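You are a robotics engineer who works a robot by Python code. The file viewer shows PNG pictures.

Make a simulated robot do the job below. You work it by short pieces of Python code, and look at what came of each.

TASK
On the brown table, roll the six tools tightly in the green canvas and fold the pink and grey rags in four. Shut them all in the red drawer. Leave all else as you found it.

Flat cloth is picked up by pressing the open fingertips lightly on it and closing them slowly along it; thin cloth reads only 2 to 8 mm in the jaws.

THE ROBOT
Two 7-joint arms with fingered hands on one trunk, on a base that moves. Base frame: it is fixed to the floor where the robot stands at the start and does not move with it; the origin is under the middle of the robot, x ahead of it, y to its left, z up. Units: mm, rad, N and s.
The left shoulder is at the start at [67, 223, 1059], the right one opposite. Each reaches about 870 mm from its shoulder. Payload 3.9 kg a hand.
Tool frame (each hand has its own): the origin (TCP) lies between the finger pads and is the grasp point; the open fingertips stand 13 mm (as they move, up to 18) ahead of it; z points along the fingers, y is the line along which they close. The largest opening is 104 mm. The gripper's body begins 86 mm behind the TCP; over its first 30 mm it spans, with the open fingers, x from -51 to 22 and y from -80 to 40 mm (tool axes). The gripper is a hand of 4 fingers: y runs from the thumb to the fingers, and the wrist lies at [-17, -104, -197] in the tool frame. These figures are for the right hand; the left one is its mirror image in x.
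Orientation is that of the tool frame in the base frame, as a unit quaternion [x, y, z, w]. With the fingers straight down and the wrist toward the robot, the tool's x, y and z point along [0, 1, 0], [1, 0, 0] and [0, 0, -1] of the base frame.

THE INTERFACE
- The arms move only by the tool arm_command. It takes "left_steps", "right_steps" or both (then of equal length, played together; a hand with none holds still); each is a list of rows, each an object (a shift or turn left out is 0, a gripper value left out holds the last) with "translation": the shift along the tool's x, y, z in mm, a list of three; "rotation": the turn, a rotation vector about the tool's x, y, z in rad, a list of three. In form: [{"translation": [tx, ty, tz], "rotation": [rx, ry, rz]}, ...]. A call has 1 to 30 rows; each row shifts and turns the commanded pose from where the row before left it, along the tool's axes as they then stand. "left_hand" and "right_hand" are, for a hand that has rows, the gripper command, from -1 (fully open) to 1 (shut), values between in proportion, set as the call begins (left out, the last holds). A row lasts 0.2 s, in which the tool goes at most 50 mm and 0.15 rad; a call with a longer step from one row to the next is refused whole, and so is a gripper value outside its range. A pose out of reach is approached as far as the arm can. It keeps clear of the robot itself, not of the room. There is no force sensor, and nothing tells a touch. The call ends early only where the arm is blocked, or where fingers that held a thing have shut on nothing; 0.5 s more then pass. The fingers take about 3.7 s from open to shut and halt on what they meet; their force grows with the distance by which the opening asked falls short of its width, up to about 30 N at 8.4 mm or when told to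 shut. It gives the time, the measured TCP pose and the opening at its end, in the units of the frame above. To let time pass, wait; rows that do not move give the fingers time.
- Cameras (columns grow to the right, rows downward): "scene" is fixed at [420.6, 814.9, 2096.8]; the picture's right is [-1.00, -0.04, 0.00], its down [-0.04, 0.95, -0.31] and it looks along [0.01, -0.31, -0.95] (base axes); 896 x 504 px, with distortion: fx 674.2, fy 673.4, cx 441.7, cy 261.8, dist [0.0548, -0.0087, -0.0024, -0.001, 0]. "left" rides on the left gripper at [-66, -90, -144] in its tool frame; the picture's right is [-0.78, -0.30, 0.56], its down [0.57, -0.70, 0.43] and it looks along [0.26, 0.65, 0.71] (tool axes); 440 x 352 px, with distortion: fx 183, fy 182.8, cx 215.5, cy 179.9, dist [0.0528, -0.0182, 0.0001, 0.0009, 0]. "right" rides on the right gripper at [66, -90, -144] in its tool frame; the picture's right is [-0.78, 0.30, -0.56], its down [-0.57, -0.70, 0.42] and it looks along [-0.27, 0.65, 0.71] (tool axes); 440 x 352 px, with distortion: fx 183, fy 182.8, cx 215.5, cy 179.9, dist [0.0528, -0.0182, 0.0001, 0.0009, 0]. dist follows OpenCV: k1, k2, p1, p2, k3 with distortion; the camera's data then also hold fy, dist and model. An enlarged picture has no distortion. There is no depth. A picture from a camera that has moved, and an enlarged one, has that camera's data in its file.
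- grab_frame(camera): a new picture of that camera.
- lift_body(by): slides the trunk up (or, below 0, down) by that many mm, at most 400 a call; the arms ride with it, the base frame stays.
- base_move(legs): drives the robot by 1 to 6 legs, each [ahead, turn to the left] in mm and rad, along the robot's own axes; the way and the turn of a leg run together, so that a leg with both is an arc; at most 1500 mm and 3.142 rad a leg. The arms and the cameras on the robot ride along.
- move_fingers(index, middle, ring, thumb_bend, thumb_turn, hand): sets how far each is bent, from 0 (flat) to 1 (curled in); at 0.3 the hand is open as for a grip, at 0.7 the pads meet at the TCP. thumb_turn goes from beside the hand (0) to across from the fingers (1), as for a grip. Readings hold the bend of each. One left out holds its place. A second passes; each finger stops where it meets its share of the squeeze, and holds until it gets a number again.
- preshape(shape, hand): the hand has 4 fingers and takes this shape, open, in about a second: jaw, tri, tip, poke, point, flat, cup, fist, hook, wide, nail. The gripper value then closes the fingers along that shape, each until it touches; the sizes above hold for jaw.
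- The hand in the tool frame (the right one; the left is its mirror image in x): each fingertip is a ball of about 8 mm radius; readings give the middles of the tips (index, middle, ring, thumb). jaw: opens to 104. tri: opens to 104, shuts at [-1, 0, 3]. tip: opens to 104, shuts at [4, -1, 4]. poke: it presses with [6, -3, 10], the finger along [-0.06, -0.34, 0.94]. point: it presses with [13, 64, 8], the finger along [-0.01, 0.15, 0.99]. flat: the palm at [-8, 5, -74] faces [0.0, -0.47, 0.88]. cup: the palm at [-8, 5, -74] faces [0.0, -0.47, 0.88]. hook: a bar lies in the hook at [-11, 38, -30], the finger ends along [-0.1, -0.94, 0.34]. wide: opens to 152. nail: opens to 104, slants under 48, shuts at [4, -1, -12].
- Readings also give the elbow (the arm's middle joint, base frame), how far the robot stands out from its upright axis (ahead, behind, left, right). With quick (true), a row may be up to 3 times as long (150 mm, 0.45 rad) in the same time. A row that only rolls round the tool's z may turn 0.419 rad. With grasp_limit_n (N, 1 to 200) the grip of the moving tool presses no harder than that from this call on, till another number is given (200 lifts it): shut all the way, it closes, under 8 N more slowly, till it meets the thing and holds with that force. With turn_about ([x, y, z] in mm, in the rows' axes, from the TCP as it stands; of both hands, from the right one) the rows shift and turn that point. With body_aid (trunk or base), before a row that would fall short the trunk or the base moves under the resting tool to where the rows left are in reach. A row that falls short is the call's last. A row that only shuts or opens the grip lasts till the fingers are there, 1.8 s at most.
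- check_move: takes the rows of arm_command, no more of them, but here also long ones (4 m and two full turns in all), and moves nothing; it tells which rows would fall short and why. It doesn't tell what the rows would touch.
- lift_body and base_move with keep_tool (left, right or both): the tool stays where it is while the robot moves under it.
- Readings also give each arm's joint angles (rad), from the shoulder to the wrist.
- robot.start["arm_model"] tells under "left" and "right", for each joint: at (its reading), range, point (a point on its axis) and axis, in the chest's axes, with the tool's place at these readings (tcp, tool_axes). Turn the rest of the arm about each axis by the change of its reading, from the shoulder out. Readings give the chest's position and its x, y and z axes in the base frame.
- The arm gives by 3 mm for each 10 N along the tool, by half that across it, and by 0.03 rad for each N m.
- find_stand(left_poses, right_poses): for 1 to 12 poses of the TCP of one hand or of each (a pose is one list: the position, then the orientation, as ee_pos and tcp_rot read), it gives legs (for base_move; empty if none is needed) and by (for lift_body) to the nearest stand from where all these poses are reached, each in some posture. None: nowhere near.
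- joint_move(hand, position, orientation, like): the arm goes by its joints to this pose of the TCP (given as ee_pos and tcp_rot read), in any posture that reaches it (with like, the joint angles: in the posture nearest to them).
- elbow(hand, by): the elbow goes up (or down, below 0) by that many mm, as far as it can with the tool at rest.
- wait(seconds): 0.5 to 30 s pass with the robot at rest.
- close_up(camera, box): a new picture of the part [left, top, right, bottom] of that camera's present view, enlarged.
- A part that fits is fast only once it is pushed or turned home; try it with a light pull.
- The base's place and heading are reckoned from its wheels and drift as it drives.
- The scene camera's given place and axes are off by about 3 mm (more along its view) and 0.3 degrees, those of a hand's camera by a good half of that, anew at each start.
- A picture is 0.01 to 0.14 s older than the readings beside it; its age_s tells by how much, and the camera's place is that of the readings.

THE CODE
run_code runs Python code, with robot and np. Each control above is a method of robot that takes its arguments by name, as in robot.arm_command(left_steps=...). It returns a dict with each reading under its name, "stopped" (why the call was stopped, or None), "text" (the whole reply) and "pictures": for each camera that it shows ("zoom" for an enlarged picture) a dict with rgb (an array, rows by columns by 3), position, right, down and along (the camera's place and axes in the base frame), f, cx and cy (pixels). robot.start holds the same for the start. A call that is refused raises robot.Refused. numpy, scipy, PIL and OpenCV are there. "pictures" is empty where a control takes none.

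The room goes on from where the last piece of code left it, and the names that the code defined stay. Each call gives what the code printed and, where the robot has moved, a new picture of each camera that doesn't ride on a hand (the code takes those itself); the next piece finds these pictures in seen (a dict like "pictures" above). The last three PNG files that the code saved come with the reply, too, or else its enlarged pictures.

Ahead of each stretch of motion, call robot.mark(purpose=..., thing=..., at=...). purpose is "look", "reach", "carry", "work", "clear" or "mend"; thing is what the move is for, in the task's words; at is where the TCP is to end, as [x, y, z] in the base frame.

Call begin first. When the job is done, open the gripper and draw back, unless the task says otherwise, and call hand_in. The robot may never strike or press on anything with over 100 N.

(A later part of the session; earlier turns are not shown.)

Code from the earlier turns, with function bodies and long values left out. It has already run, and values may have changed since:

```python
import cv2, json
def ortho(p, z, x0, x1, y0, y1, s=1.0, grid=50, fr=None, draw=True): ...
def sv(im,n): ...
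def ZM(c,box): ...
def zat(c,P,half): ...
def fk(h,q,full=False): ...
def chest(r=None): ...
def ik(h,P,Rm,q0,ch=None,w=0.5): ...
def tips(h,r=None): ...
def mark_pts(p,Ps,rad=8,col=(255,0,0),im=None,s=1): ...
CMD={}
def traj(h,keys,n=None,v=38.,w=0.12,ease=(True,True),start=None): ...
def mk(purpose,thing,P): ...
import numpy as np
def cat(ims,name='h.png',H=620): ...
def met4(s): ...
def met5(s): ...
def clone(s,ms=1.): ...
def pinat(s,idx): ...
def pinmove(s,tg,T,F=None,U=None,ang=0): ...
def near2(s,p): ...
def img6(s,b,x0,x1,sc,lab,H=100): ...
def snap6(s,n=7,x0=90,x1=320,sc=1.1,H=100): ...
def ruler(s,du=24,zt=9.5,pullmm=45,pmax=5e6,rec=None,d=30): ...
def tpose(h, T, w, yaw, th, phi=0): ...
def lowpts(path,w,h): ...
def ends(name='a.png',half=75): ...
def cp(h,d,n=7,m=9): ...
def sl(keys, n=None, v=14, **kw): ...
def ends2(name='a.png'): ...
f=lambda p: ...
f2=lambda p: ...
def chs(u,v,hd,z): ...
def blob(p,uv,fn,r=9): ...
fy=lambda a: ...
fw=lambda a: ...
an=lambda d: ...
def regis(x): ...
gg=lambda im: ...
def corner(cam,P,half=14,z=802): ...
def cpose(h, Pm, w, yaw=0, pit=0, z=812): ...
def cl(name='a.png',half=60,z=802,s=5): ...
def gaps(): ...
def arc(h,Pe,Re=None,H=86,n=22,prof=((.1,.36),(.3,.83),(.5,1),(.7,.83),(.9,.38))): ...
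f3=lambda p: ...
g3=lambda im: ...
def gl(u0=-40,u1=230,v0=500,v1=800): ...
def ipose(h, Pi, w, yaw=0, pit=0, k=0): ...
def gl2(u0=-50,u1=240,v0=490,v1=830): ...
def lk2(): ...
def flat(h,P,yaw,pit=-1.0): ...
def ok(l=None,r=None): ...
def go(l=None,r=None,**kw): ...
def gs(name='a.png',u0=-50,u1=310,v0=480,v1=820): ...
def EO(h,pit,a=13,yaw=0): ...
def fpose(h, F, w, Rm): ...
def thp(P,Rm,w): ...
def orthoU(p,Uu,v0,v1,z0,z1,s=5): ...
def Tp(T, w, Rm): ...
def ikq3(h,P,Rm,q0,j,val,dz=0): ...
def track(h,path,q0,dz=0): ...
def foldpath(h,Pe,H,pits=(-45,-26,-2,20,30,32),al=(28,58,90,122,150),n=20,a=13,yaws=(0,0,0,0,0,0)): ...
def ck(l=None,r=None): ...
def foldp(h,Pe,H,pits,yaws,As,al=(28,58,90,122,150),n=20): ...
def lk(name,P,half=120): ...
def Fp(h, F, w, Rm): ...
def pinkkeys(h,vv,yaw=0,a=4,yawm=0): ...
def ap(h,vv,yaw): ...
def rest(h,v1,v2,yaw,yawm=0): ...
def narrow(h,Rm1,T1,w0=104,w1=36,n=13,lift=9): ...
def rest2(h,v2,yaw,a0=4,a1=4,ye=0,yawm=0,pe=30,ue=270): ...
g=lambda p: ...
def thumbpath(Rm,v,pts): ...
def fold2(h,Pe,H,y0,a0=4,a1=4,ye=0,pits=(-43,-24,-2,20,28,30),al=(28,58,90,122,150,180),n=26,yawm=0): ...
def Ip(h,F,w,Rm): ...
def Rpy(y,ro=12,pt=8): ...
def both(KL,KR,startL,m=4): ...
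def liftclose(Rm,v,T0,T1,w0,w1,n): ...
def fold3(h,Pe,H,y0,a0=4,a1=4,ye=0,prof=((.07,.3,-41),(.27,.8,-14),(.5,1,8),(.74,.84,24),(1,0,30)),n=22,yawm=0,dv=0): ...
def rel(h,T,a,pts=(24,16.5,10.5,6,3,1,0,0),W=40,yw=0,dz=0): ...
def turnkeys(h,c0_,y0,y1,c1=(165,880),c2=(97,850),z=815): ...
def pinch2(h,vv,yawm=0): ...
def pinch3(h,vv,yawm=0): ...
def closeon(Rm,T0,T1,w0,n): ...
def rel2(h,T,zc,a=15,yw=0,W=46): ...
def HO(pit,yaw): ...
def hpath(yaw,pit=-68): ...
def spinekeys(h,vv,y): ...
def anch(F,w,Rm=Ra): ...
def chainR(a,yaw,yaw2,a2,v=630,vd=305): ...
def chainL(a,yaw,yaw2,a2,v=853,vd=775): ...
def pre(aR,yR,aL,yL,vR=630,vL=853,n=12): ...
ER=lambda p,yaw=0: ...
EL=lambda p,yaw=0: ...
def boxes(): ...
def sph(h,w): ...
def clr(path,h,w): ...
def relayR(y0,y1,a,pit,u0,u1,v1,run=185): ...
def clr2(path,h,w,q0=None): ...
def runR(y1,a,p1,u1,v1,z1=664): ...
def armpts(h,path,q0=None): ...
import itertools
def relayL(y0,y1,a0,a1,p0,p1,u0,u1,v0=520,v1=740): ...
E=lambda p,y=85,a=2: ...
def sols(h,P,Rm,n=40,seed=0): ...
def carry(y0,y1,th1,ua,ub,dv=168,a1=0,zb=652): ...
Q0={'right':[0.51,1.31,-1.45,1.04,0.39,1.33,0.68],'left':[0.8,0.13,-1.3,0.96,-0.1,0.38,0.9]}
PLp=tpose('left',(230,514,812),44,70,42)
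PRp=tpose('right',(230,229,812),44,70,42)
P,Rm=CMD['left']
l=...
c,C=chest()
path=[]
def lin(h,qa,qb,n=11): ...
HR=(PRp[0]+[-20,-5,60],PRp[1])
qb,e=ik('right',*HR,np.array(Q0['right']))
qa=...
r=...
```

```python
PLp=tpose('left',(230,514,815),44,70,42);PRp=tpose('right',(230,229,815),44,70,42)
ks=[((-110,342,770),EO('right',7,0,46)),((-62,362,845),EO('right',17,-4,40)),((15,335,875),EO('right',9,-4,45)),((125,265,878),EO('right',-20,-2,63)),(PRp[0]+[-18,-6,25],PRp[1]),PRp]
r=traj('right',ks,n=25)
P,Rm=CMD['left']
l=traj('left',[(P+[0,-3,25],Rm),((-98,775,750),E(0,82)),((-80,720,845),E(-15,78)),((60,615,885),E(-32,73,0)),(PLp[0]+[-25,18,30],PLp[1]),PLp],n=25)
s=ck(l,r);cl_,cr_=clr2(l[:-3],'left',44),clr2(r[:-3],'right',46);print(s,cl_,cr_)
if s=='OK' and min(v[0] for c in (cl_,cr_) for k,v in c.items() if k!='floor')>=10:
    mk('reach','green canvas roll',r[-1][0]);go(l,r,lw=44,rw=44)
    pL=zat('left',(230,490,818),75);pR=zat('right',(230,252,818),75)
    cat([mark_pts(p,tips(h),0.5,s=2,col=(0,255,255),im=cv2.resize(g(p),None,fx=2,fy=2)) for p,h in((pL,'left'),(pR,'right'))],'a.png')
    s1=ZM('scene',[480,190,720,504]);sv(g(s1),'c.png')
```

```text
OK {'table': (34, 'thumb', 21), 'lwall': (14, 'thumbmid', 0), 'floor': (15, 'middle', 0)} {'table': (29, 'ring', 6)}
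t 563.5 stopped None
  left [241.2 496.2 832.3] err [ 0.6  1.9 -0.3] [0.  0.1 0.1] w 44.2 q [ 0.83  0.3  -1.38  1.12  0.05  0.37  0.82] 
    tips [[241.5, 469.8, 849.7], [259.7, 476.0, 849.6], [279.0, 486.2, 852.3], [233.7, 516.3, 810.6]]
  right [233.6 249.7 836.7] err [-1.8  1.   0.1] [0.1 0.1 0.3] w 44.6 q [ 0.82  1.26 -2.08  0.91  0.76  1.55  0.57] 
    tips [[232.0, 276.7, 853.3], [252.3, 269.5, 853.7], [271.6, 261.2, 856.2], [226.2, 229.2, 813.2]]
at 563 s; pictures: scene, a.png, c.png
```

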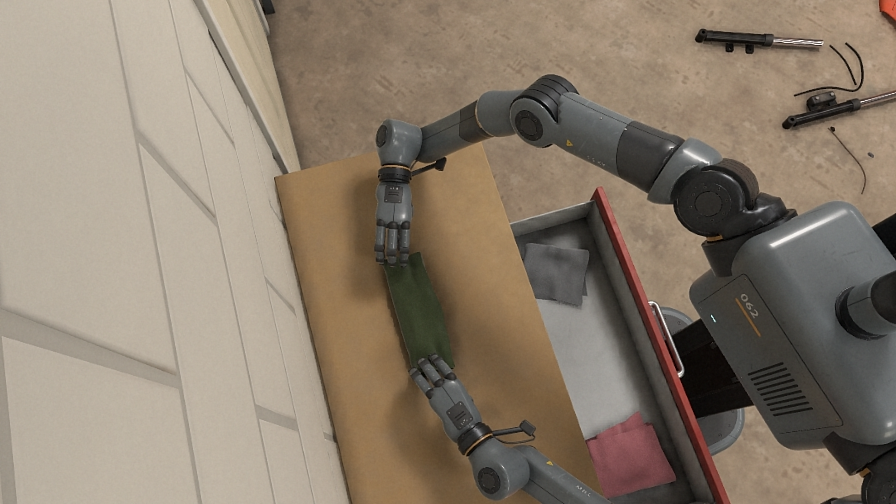

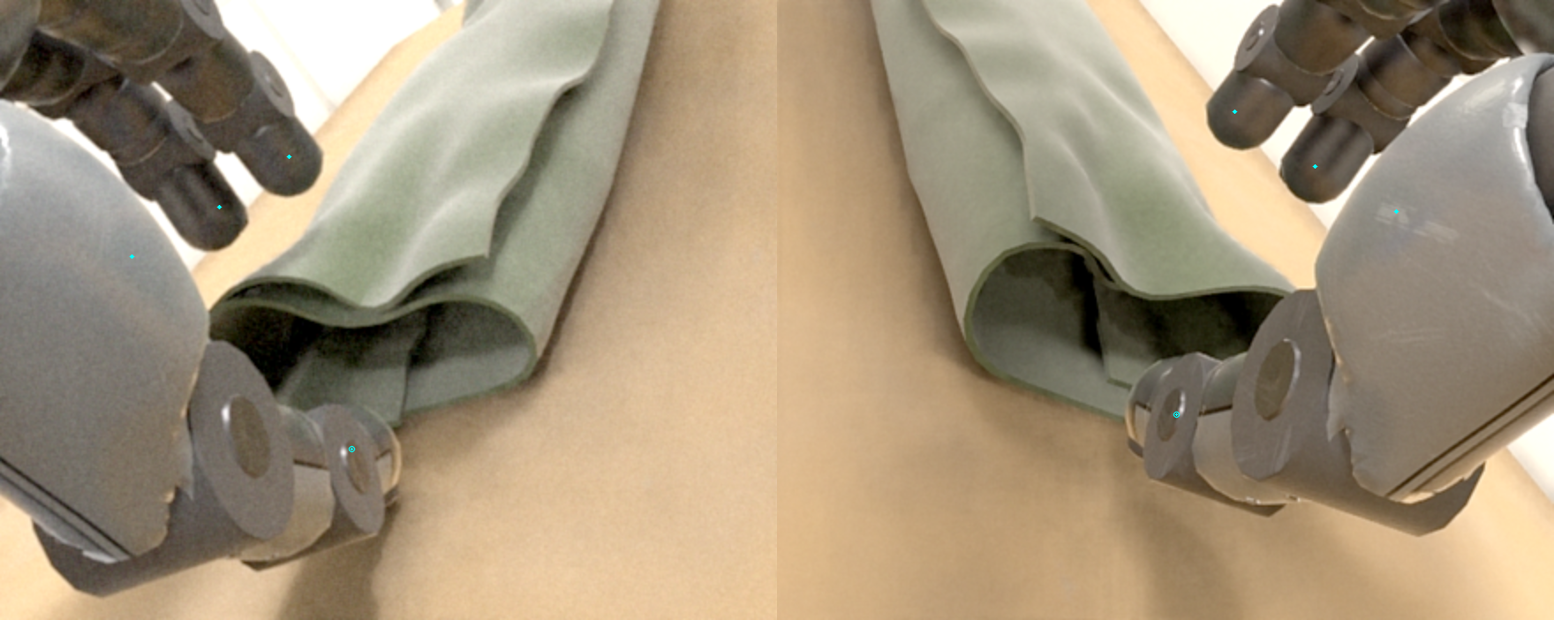

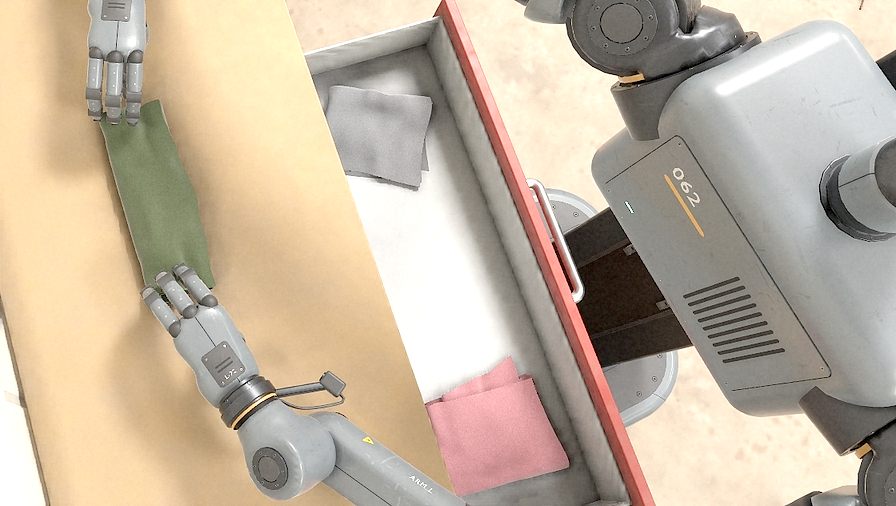

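```python
def endmap(p,V,u0=175,u1=290,z0=790,z1=850,s=7):
    return ortho(p,0,z0,z1,u0,u1,s,grid=10,fr=lambda P:np.stack([P[:,1],np.full(len(P),V),P[:,0]],1))
sv(np.hstack([g3(endmap(pL,492)),g3(endmap(pR,250))]),'a.png')
sR=ZM('scene',[330,240,510,390])
sv(np.hstack([g3(ortho(pL,803,160,300,430,540,4.5,grid=10)),g3(ortho(pR,803,160,300,200,310,4.5,grid=10))]),'b.png')
print(pL['position'],pR['position'])
```

```text
[123.76 626.27 879.3 ] [116.15 118.26 883.6 ]
at 563 s; pictures: a.png, b.png
```

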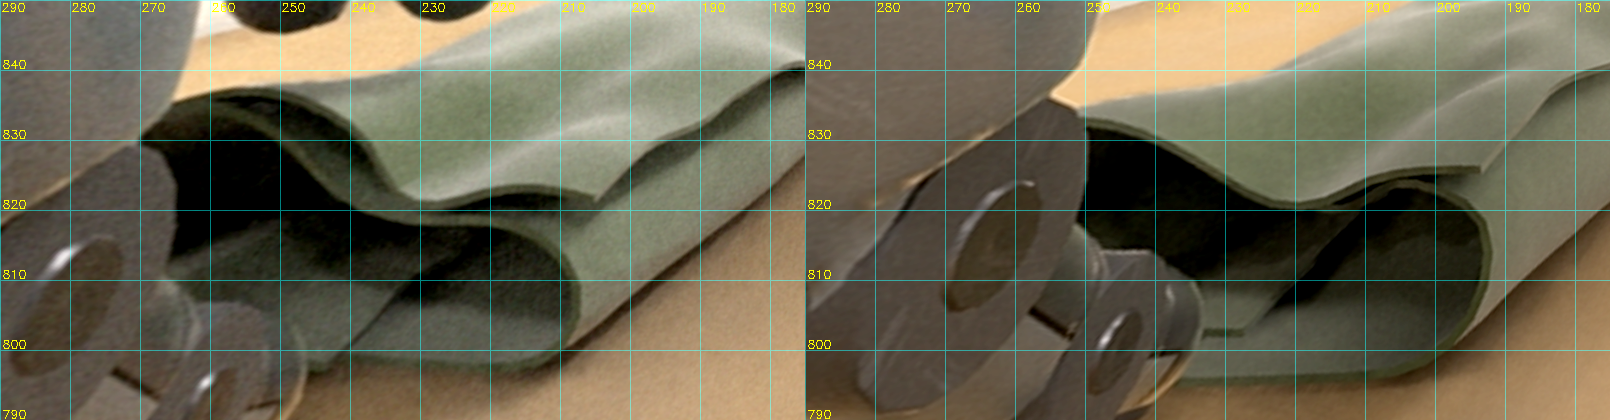

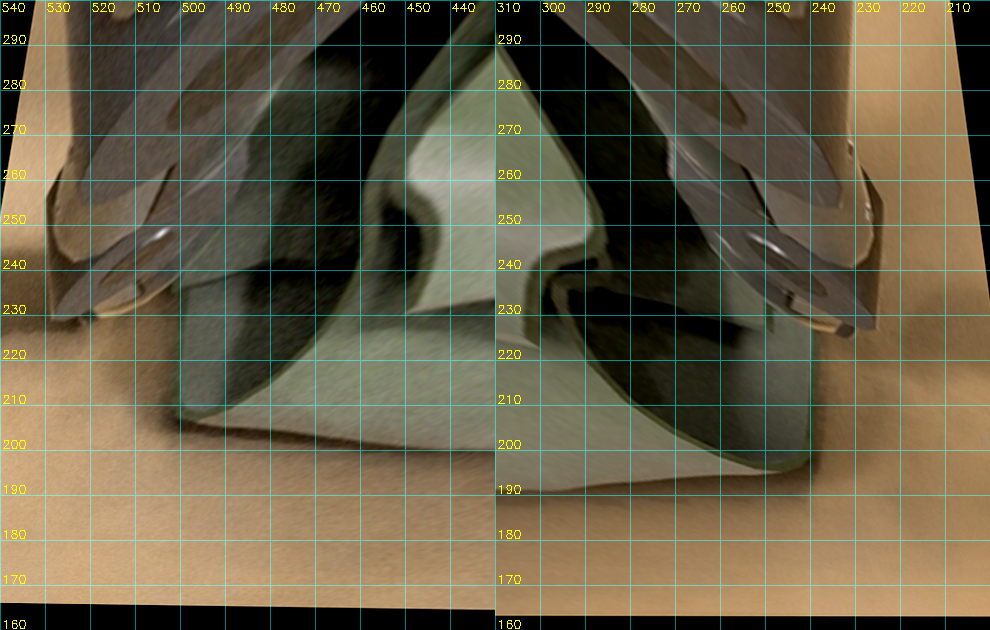

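```python
RL2=CMD['left'][1];RR2=CMD['right'][1]
l=traj('left',[Tp((245,500,809.5),44,RL2),Tp((247,471,810),44,RL2)],n=6)
r=traj('right',[Tp((237,243,814),44,RR2),Tp((239,272,814),44,RR2)],n=6)
mk('reach','green canvas roll',r[-1][0]);go(l,r)
pL=zat('left',tips('left')[3]+[0,5,10],60);pR=zat('right',tips('right')[3]+[0,-5,10],60)
cat([mark_pts(p,tips(h),0.5,s=2,col=(0,255,255),im=cv2.resize(g(p),None,fx=2,fy=2)) for p,h in((pL,'left'),(pR,'right'))],'a.png')
sR=ZM('scene',[330,240,510,390]);sv(g3(ortho(sR,825,160,310,220,520,4,grid=20)),'b.png')
```

```text
t 565.1 stopped None
  left [255.  452.4 832.6] err [ 0.7  1.5 -0. ] [ 0.  -0.   0.1] w 43.6 q [ 0.88  0.14 -1.4   0.94  0.09  0.39  0.82] 
    tips [[255.2, 426.0, 850.0], [273.4, 432.2, 849.9], [292.7, 442.3, 852.7], [247.4, 471.4, 811.5]]
  right [244.8 293.3 836.8] err [-1.5  1.2  0.2] [0.  0.2 0.3] w 44.6 q [ 0.87  1.3  -2.04  1.07  0.72  1.41  0.55] 
    tips [[243.2, 320.4, 853.3], [263.4, 313.2, 853.7], [282.8, 304.9, 856.2], [237.3, 272.8, 813.4]]
at 565 s; pictures: scene, a.png, b.png
```

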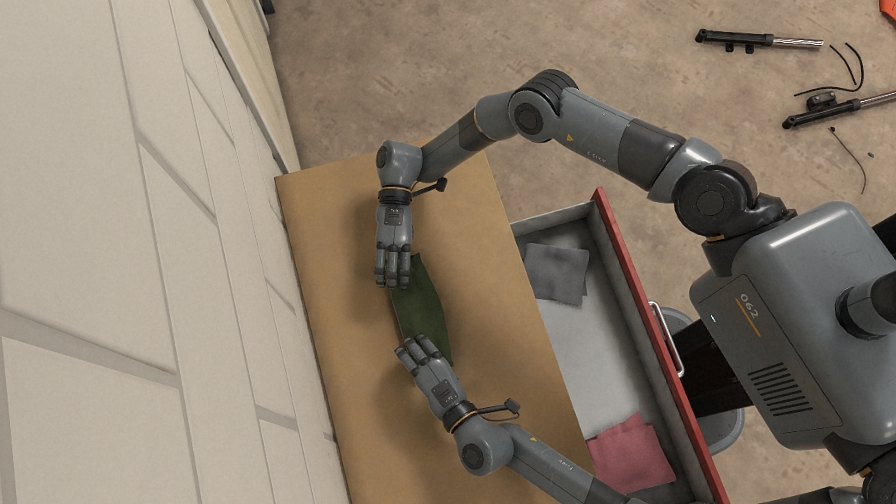

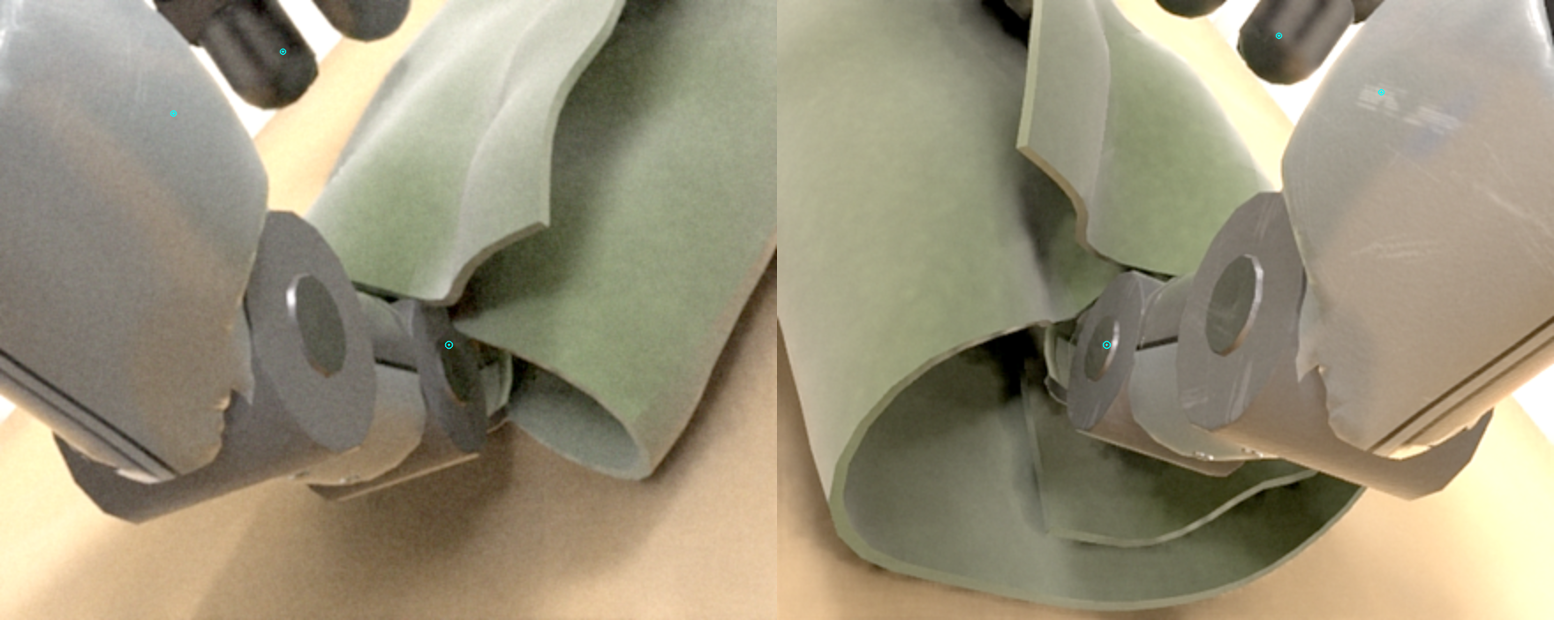

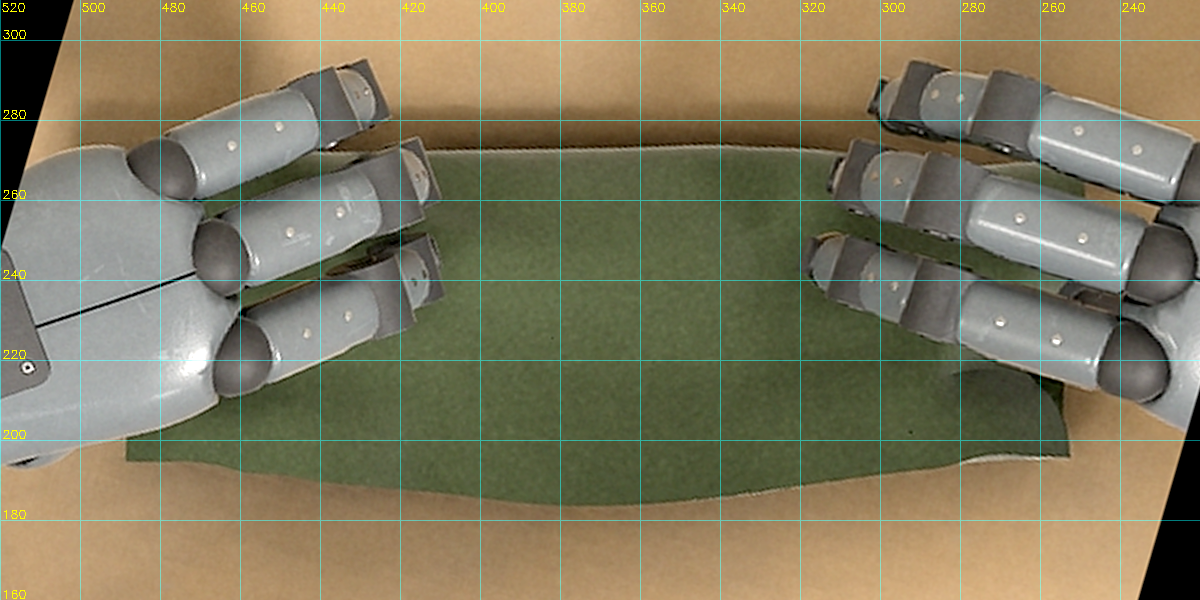

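```python
pL2=zat('left',tips('left')[3]+[0,0,6],32);pR2=zat('right',tips('right')[3]+[0,0,6],32)
cat([mark_pts(p,tips(h)[3:],8,s=2,col=(0,255,255),im=cv2.resize(g(p),None,fx=2,fy=2)) for p,h in((pL2,'left'),(pR2,'right'))],'a.png',700)
qL=zat('left',(235,275,825),36);qR=zat('right',(235,470,825),36)
cat([g(qL),g(qR)],'b.png',600)
```

```text
at 565 s; pictures: a.png, b.png
```

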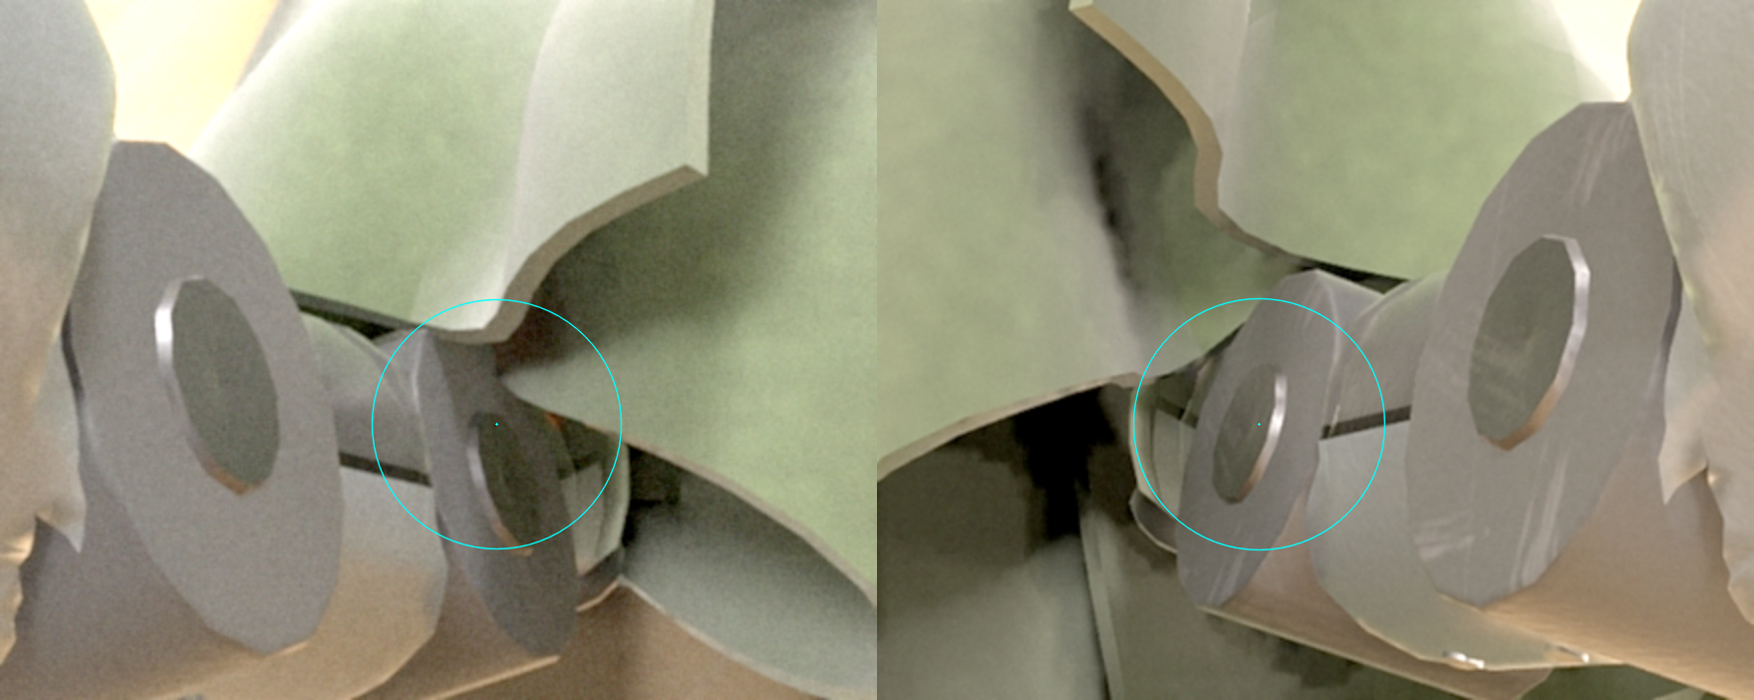

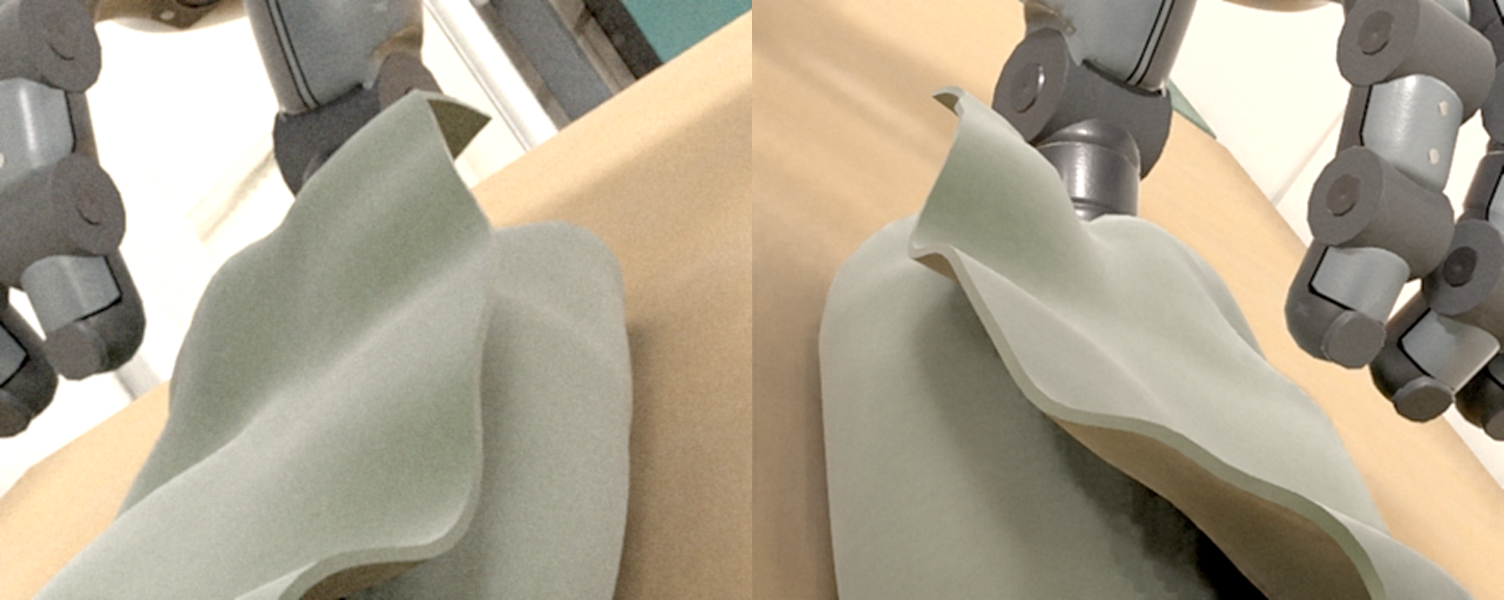

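```python
l=cp('left',(-5,12,4));r=cp('right',(-5,-12,4))
mk('reach','green canvas roll',r[-1][0]);go(l,r,lw=0,rw=0,grasp_limit_n=20);gaps()
pL=zat('left',tips('left')[3]+[0,0,0],60);pR=zat('right',tips('right')[3]+[0,0,0],60)
cat([mark_pts(p,tips(h),0.5,s=2,col=(0,255,255),im=cv2.resize(g(p),None,fx=2,fy=2)) for p,h in((pL,'left'),(pR,'right'))],'a.png')
qL=zat('left',(235,275,825),36);qR=zat('right',(235,470,825),36)
cat([g(qL),g(qR)],'b.png',600)
sR=ZM('scene',[330,240,510,390]);sv(g3(ortho(sR,825,160,310,220,520,4,grid=20)),'c.png')
```

```text
t 567.4 stopped None
  left [250.  464.8 836. ] err [ 0.7  1.8 -0.6] [ 0.  -0.   0.2] w 0.0 q [ 0.87  0.2  -1.39  1.02  0.08  0.37  0.82] 
    tips [[246.0, 453.8, 836.7], [262.7, 462.1, 834.4], [276.9, 473.7, 836.7], [250.1, 468.4, 825.2]]
  right [239.4 280.4 840.3] err [-1.9  0.3 -0.3] [0.1 0.1 0.3] w 0.0 q [ 0.86  1.31 -2.04  1.05  0.72  1.44  0.55] 
    tips [[235.4, 290.1, 839.4], [251.7, 282.9, 837.5], [267.1, 270.1, 839.8], [238.5, 276.9, 828.9]]
left [19.  16.7 29.7]
right [17.2 16.9 31.4]
at 568 s; pictures: scene, a.png, b.png, c.png
```

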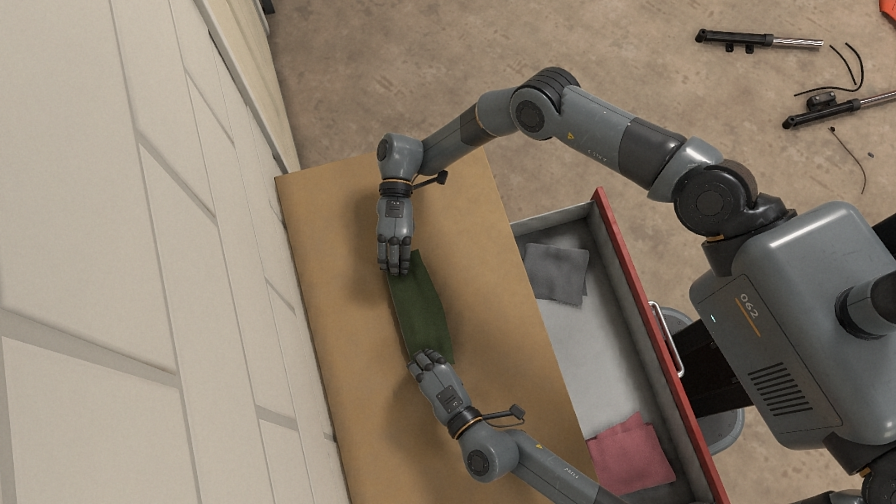

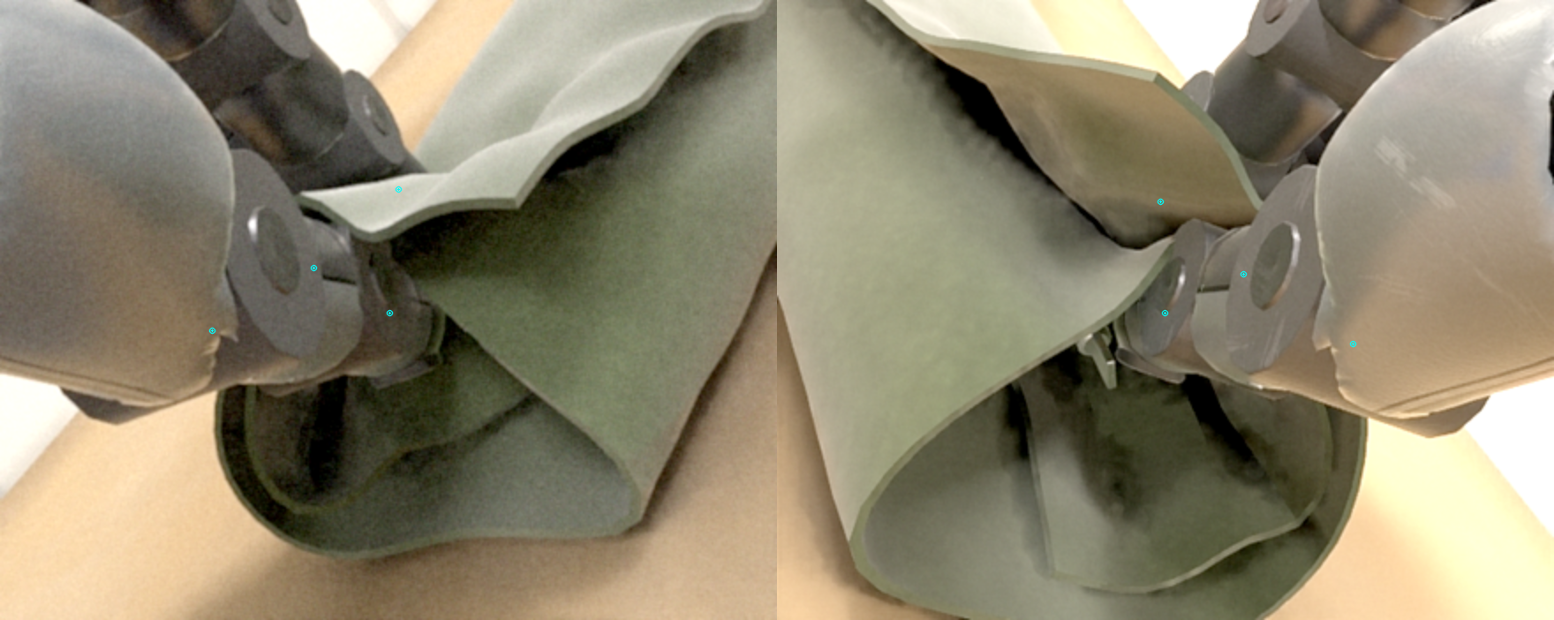

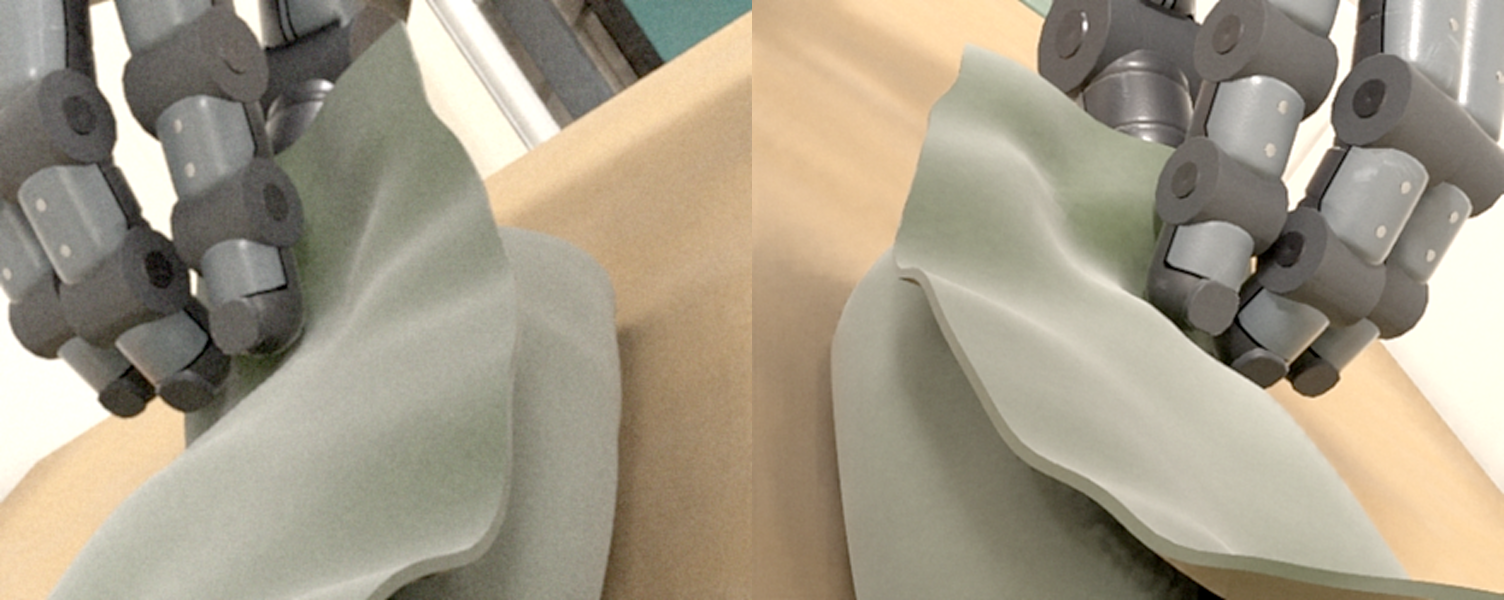

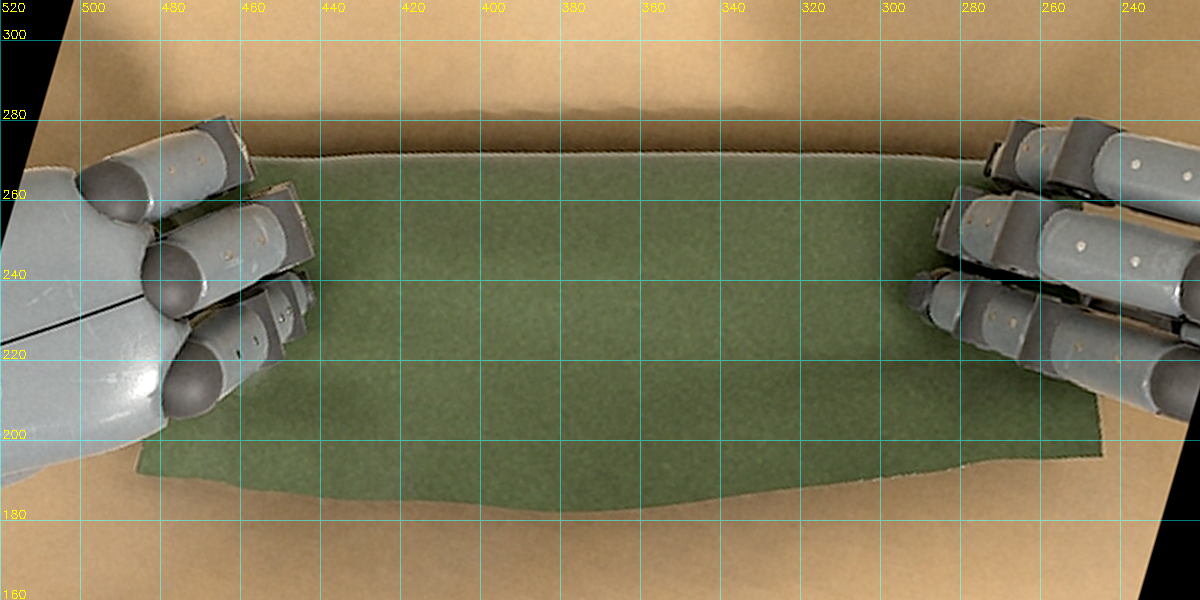

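```python
P0={h:CMD[h] for h in ('left','right')}
l,r=sl([(-4,25,0,0),(-12,62,0,0)],n=8)
mk('carry','green canvas roll',r[-1][0]);go(l,r);gaps()
pL=zat('left',tips('left')[3]+[0,0,-20],85);pR=zat('right',tips('right')[3]+[0,0,-20],85)
cat([mark_pts(p,tips(h),0.5,s=2,col=(0,255,255),im=cv2.resize(g(p),None,fx=2,fy=2)) for p,h in((pL,'left'),(pR,'right'))],'a.png')
sR=ZM('scene',[330,240,510,390]);sv(g3(ortho(sR,870,150,300,220,520,4,grid=20)),'c.png')
```

```text
t 570.1 stopped None
  left [238.7 463.9 897.7] err [ 1.4  1.  -0.9] [0.  0.1 0.1] w 0.0 q [ 0.92  0.33 -1.38  1.29  0.05  0.22  0.93] 
    tips [[235.0, 453.7, 898.0], [251.4, 461.3, 896.0], [265.7, 472.8, 898.4], [237.8, 466.3, 888.0]]
  right [227.8 280.5 901.7] err [-1.5  0.4 -0.9] [0.1 0.1 0.3] w 0.0 q [ 0.96  1.53 -2.01  1.31  0.61  1.36  0.6 ] 
    tips [[223.7, 288.5, 901.8], [239.7, 282.3, 900.5], [255.4, 270.3, 901.2], [227.4, 275.7, 891.2]]
left [16.4 16.6 30.5]
right [17.  16.8 30.3]
at 571 s; pictures: scene, a.png, c.png
```

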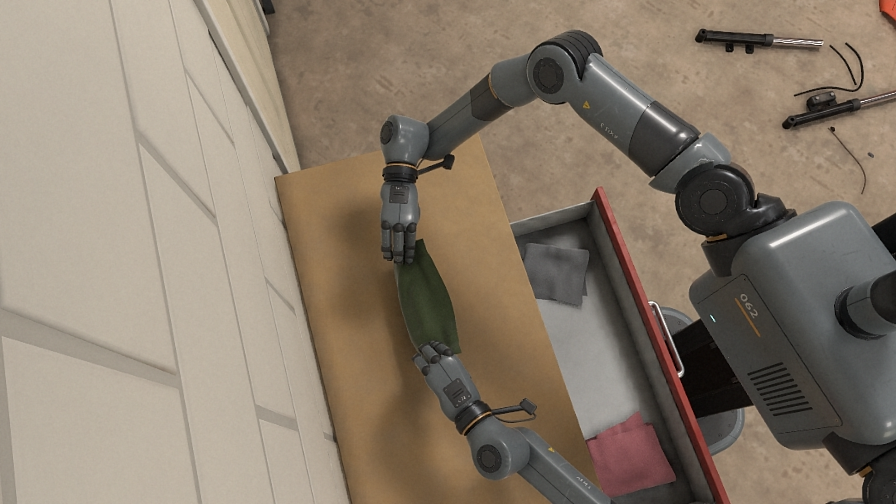

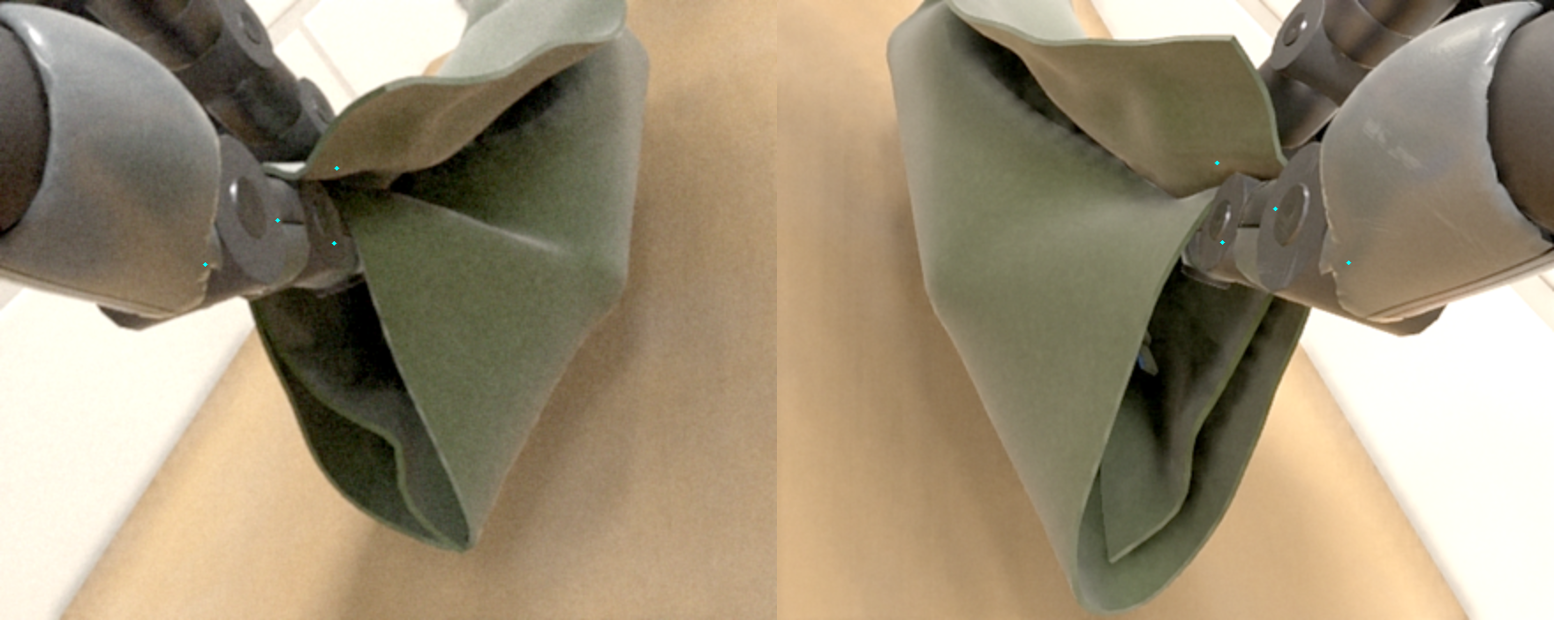

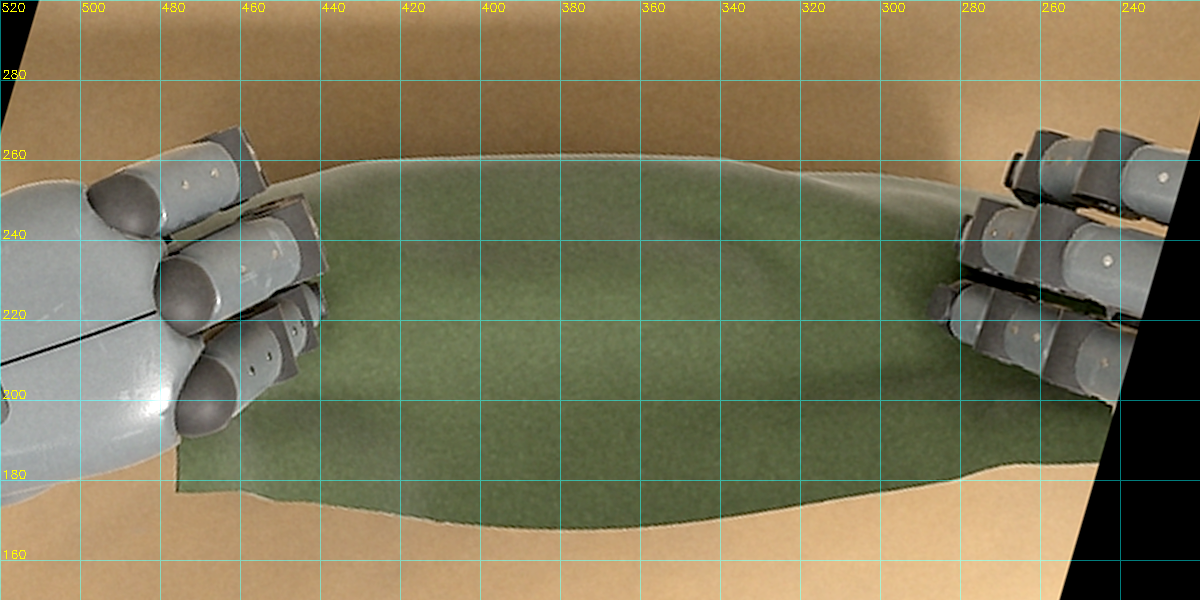

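```python
def carry2(y1,th1,ua,ub,dv=168,n=24):
    out={};fin_={}
    for h,sg in (('right',1),('left',-1)):
        P,Rm=CMD[h];du=P[0]-CMD['right'][0][0];dz=P[2]-CMD['right'][0][2]
        O_=lambda y,th:EO(h,-th,0,sg*y)
        ks=[((150+du,P[1]+dv*.25,914+dz),O_(72,41)),((20+du,P[1]+dv*.7,914+dz),O_(76,37)),((ua+22+du,P[1]+dv*.96,885+dz),O_(y1-2,31)),((ua+du,P[1]+dv,810+dz),O_(y1,25)),((ua+du,P[1]+dv,722+dz),O_(y1,th1+1))]
        out[h]=traj(h,ks,n=n)
        fin_[h]=traj(h,[((ua+du+8,P[1]+dv,690+dz),O_(y1,th1)),((ub+du,P[1]+dv,655+dz),O_(y1,th1))],n=6,start=out[h][-1])
    return out,fin_
for o in ((82,20,-122,-78),(82,16,-122,-78),(78,16,-120,-76)):
    C_,F_=carry2(*o)
    print(o,ck(C_['left']+F_['left'],C_['right']+F_['right']))
    for h in ('right','left'): print('   ',h,clr2(C_[h]+F_[h],h,0))
print(np.round([np.linalg.norm(b_2[0]-a_2[0]) for a_2,b_2 in zip(C_['right'][:-1],C_['right'][1:])]))
print(np.round([np.linalg.norm(b_2[0]-a_2[0]) for a_2,b_2 in zip(C_['right'],C_['left'])],1))
```

```text
(82, 20, -122, -78) OK
    right {'table': (30, 'mcpR', 29), 'front': (18, 'cam', 27), 'floor': (20, 'thumb', 29)}
    left {'table': (25, 'mcpR', 29), 'front': (21, 'cam', 26), 'floor': (16, 'thumb', 29), 'lwall': (26, 'forearm', 29)}
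(82, 16, -122, -78) OK
    right {'table': (29, 'mcpR', 29), 'front': (25, 'cam', 27), 'floor': (20, 'thumb', 29)}
    left {'table': (24, 'mcpR', 29), 'front': (29, 'cam', 27), 'floor': (16, 'thumb', 29), 'lwall': (37, 'forearm', 29)}
(78, 16, -120, -76) OK
    right {'table': (28, 'mcpR', 29), 'front': (21, 'cam', 27), 'floor': (20, 'thumb', 29)}
    left {'table': (23, 'mcpR', 29), 'front': (24, 'cam', 27), 'floor': (16, 'thumb', 29)}
[21. 24. 24. 24. 24. 24. 24. 24. 24. 24. 24. 24. 24. 24. 24. 24. 24. 24.
 24. 24. 24. 17.  8.]
[183.1 183.1 183.1 183.1 183.1 183.1 183.1 183.1 183.1 183.1 183.1 183.1
 183.1 183.1 183.1 183.1 183.1 183.1 183.1 183.1 183.1 183.1 183.1 183.1]
at 572 s; pictures: scene
```

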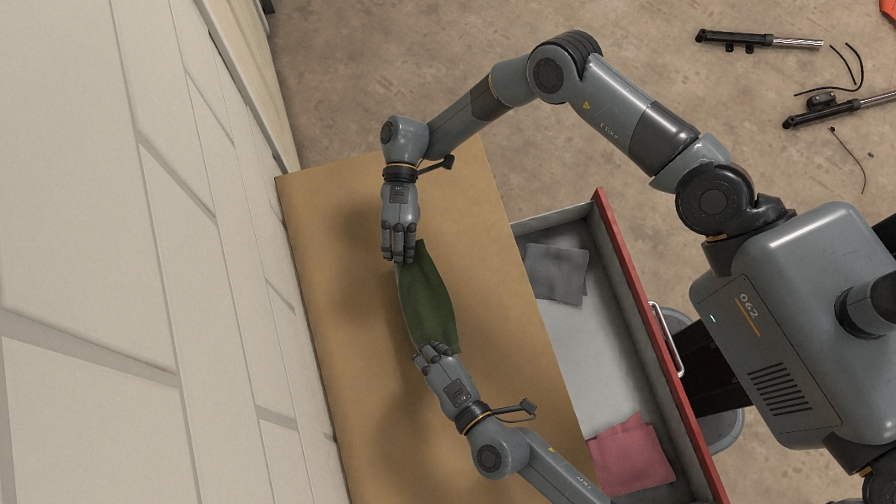

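```python
out={}
for h,sg in (('right',1),('left',-1)):
    P,Rm=CMD[h];du=P[0]-CMD['right'][0][0];dz=P[2]-CMD['right'][0][2];dv=169
    O_=lambda y,th:EO(h,-th,0,sg*y)
    out[h]=traj(h,[((150+du,P[1]+dv*.25,914+dz),O_(72,41)),((20+du,P[1]+dv*.7,914+dz),O_(75,37)),((-98+du,P[1]+dv*.96,882+dz),O_(78,30)),((-120+du,P[1]+dv,775+dz),O_(80,22))],n=22)
l,r=out['left'],out['right']
mk('carry','green canvas roll',r[-1][0]);go(l,r);gaps()
pL=zat('left',tips('left')[3]+[0,0,-20],85);pR=zat('right',tips('right')[3]+[0,0,-20],85)
cat([mark_pts(p,tips(h),0.5,s=2,col=(0,255,255),im=cv2.resize(g(p),None,fx=2,fy=2)) for p,h in((pL,'left'),(pR,'right'))],'a.png')
s1=ZM('scene',[480,190,720,504]);sv(f(s1).astype(np.uint8),'c.png')
```

```text
t 576.8 stopped None
  left [-112.2  631.5  770.7] err [-0.2 -0.4 -0.3] [-0.1 -0.1  0.2] w 0.0 q [ 0.43  1.06 -1.69  2.17 -0.36 -0.07  0.72] 
    tips [[-117.7, 622.5, 768.2], [-100.3, 627.7, 766.8], [-84.0, 635.4, 771.1], [-113.2, 637.2, 762.4]]
  right [-122.7  450.3  773.2] err [-2.7  1.3 -1.8] [0.1 0.3 0.3] w 0.0 q [ 0.55  1.74 -2.12  2.38  0.75  0.51 -0.49] 
    tips [[-128.1, 457.1, 771.2], [-111.4, 453.5, 770.1], [-93.7, 444.9, 772.8], [-122.8, 442.8, 765.1]]
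left [16.4 16.6 30.5]
right [16.4 16.4 30.2]
at 577 s; pictures: scene, a.png, c.png
```

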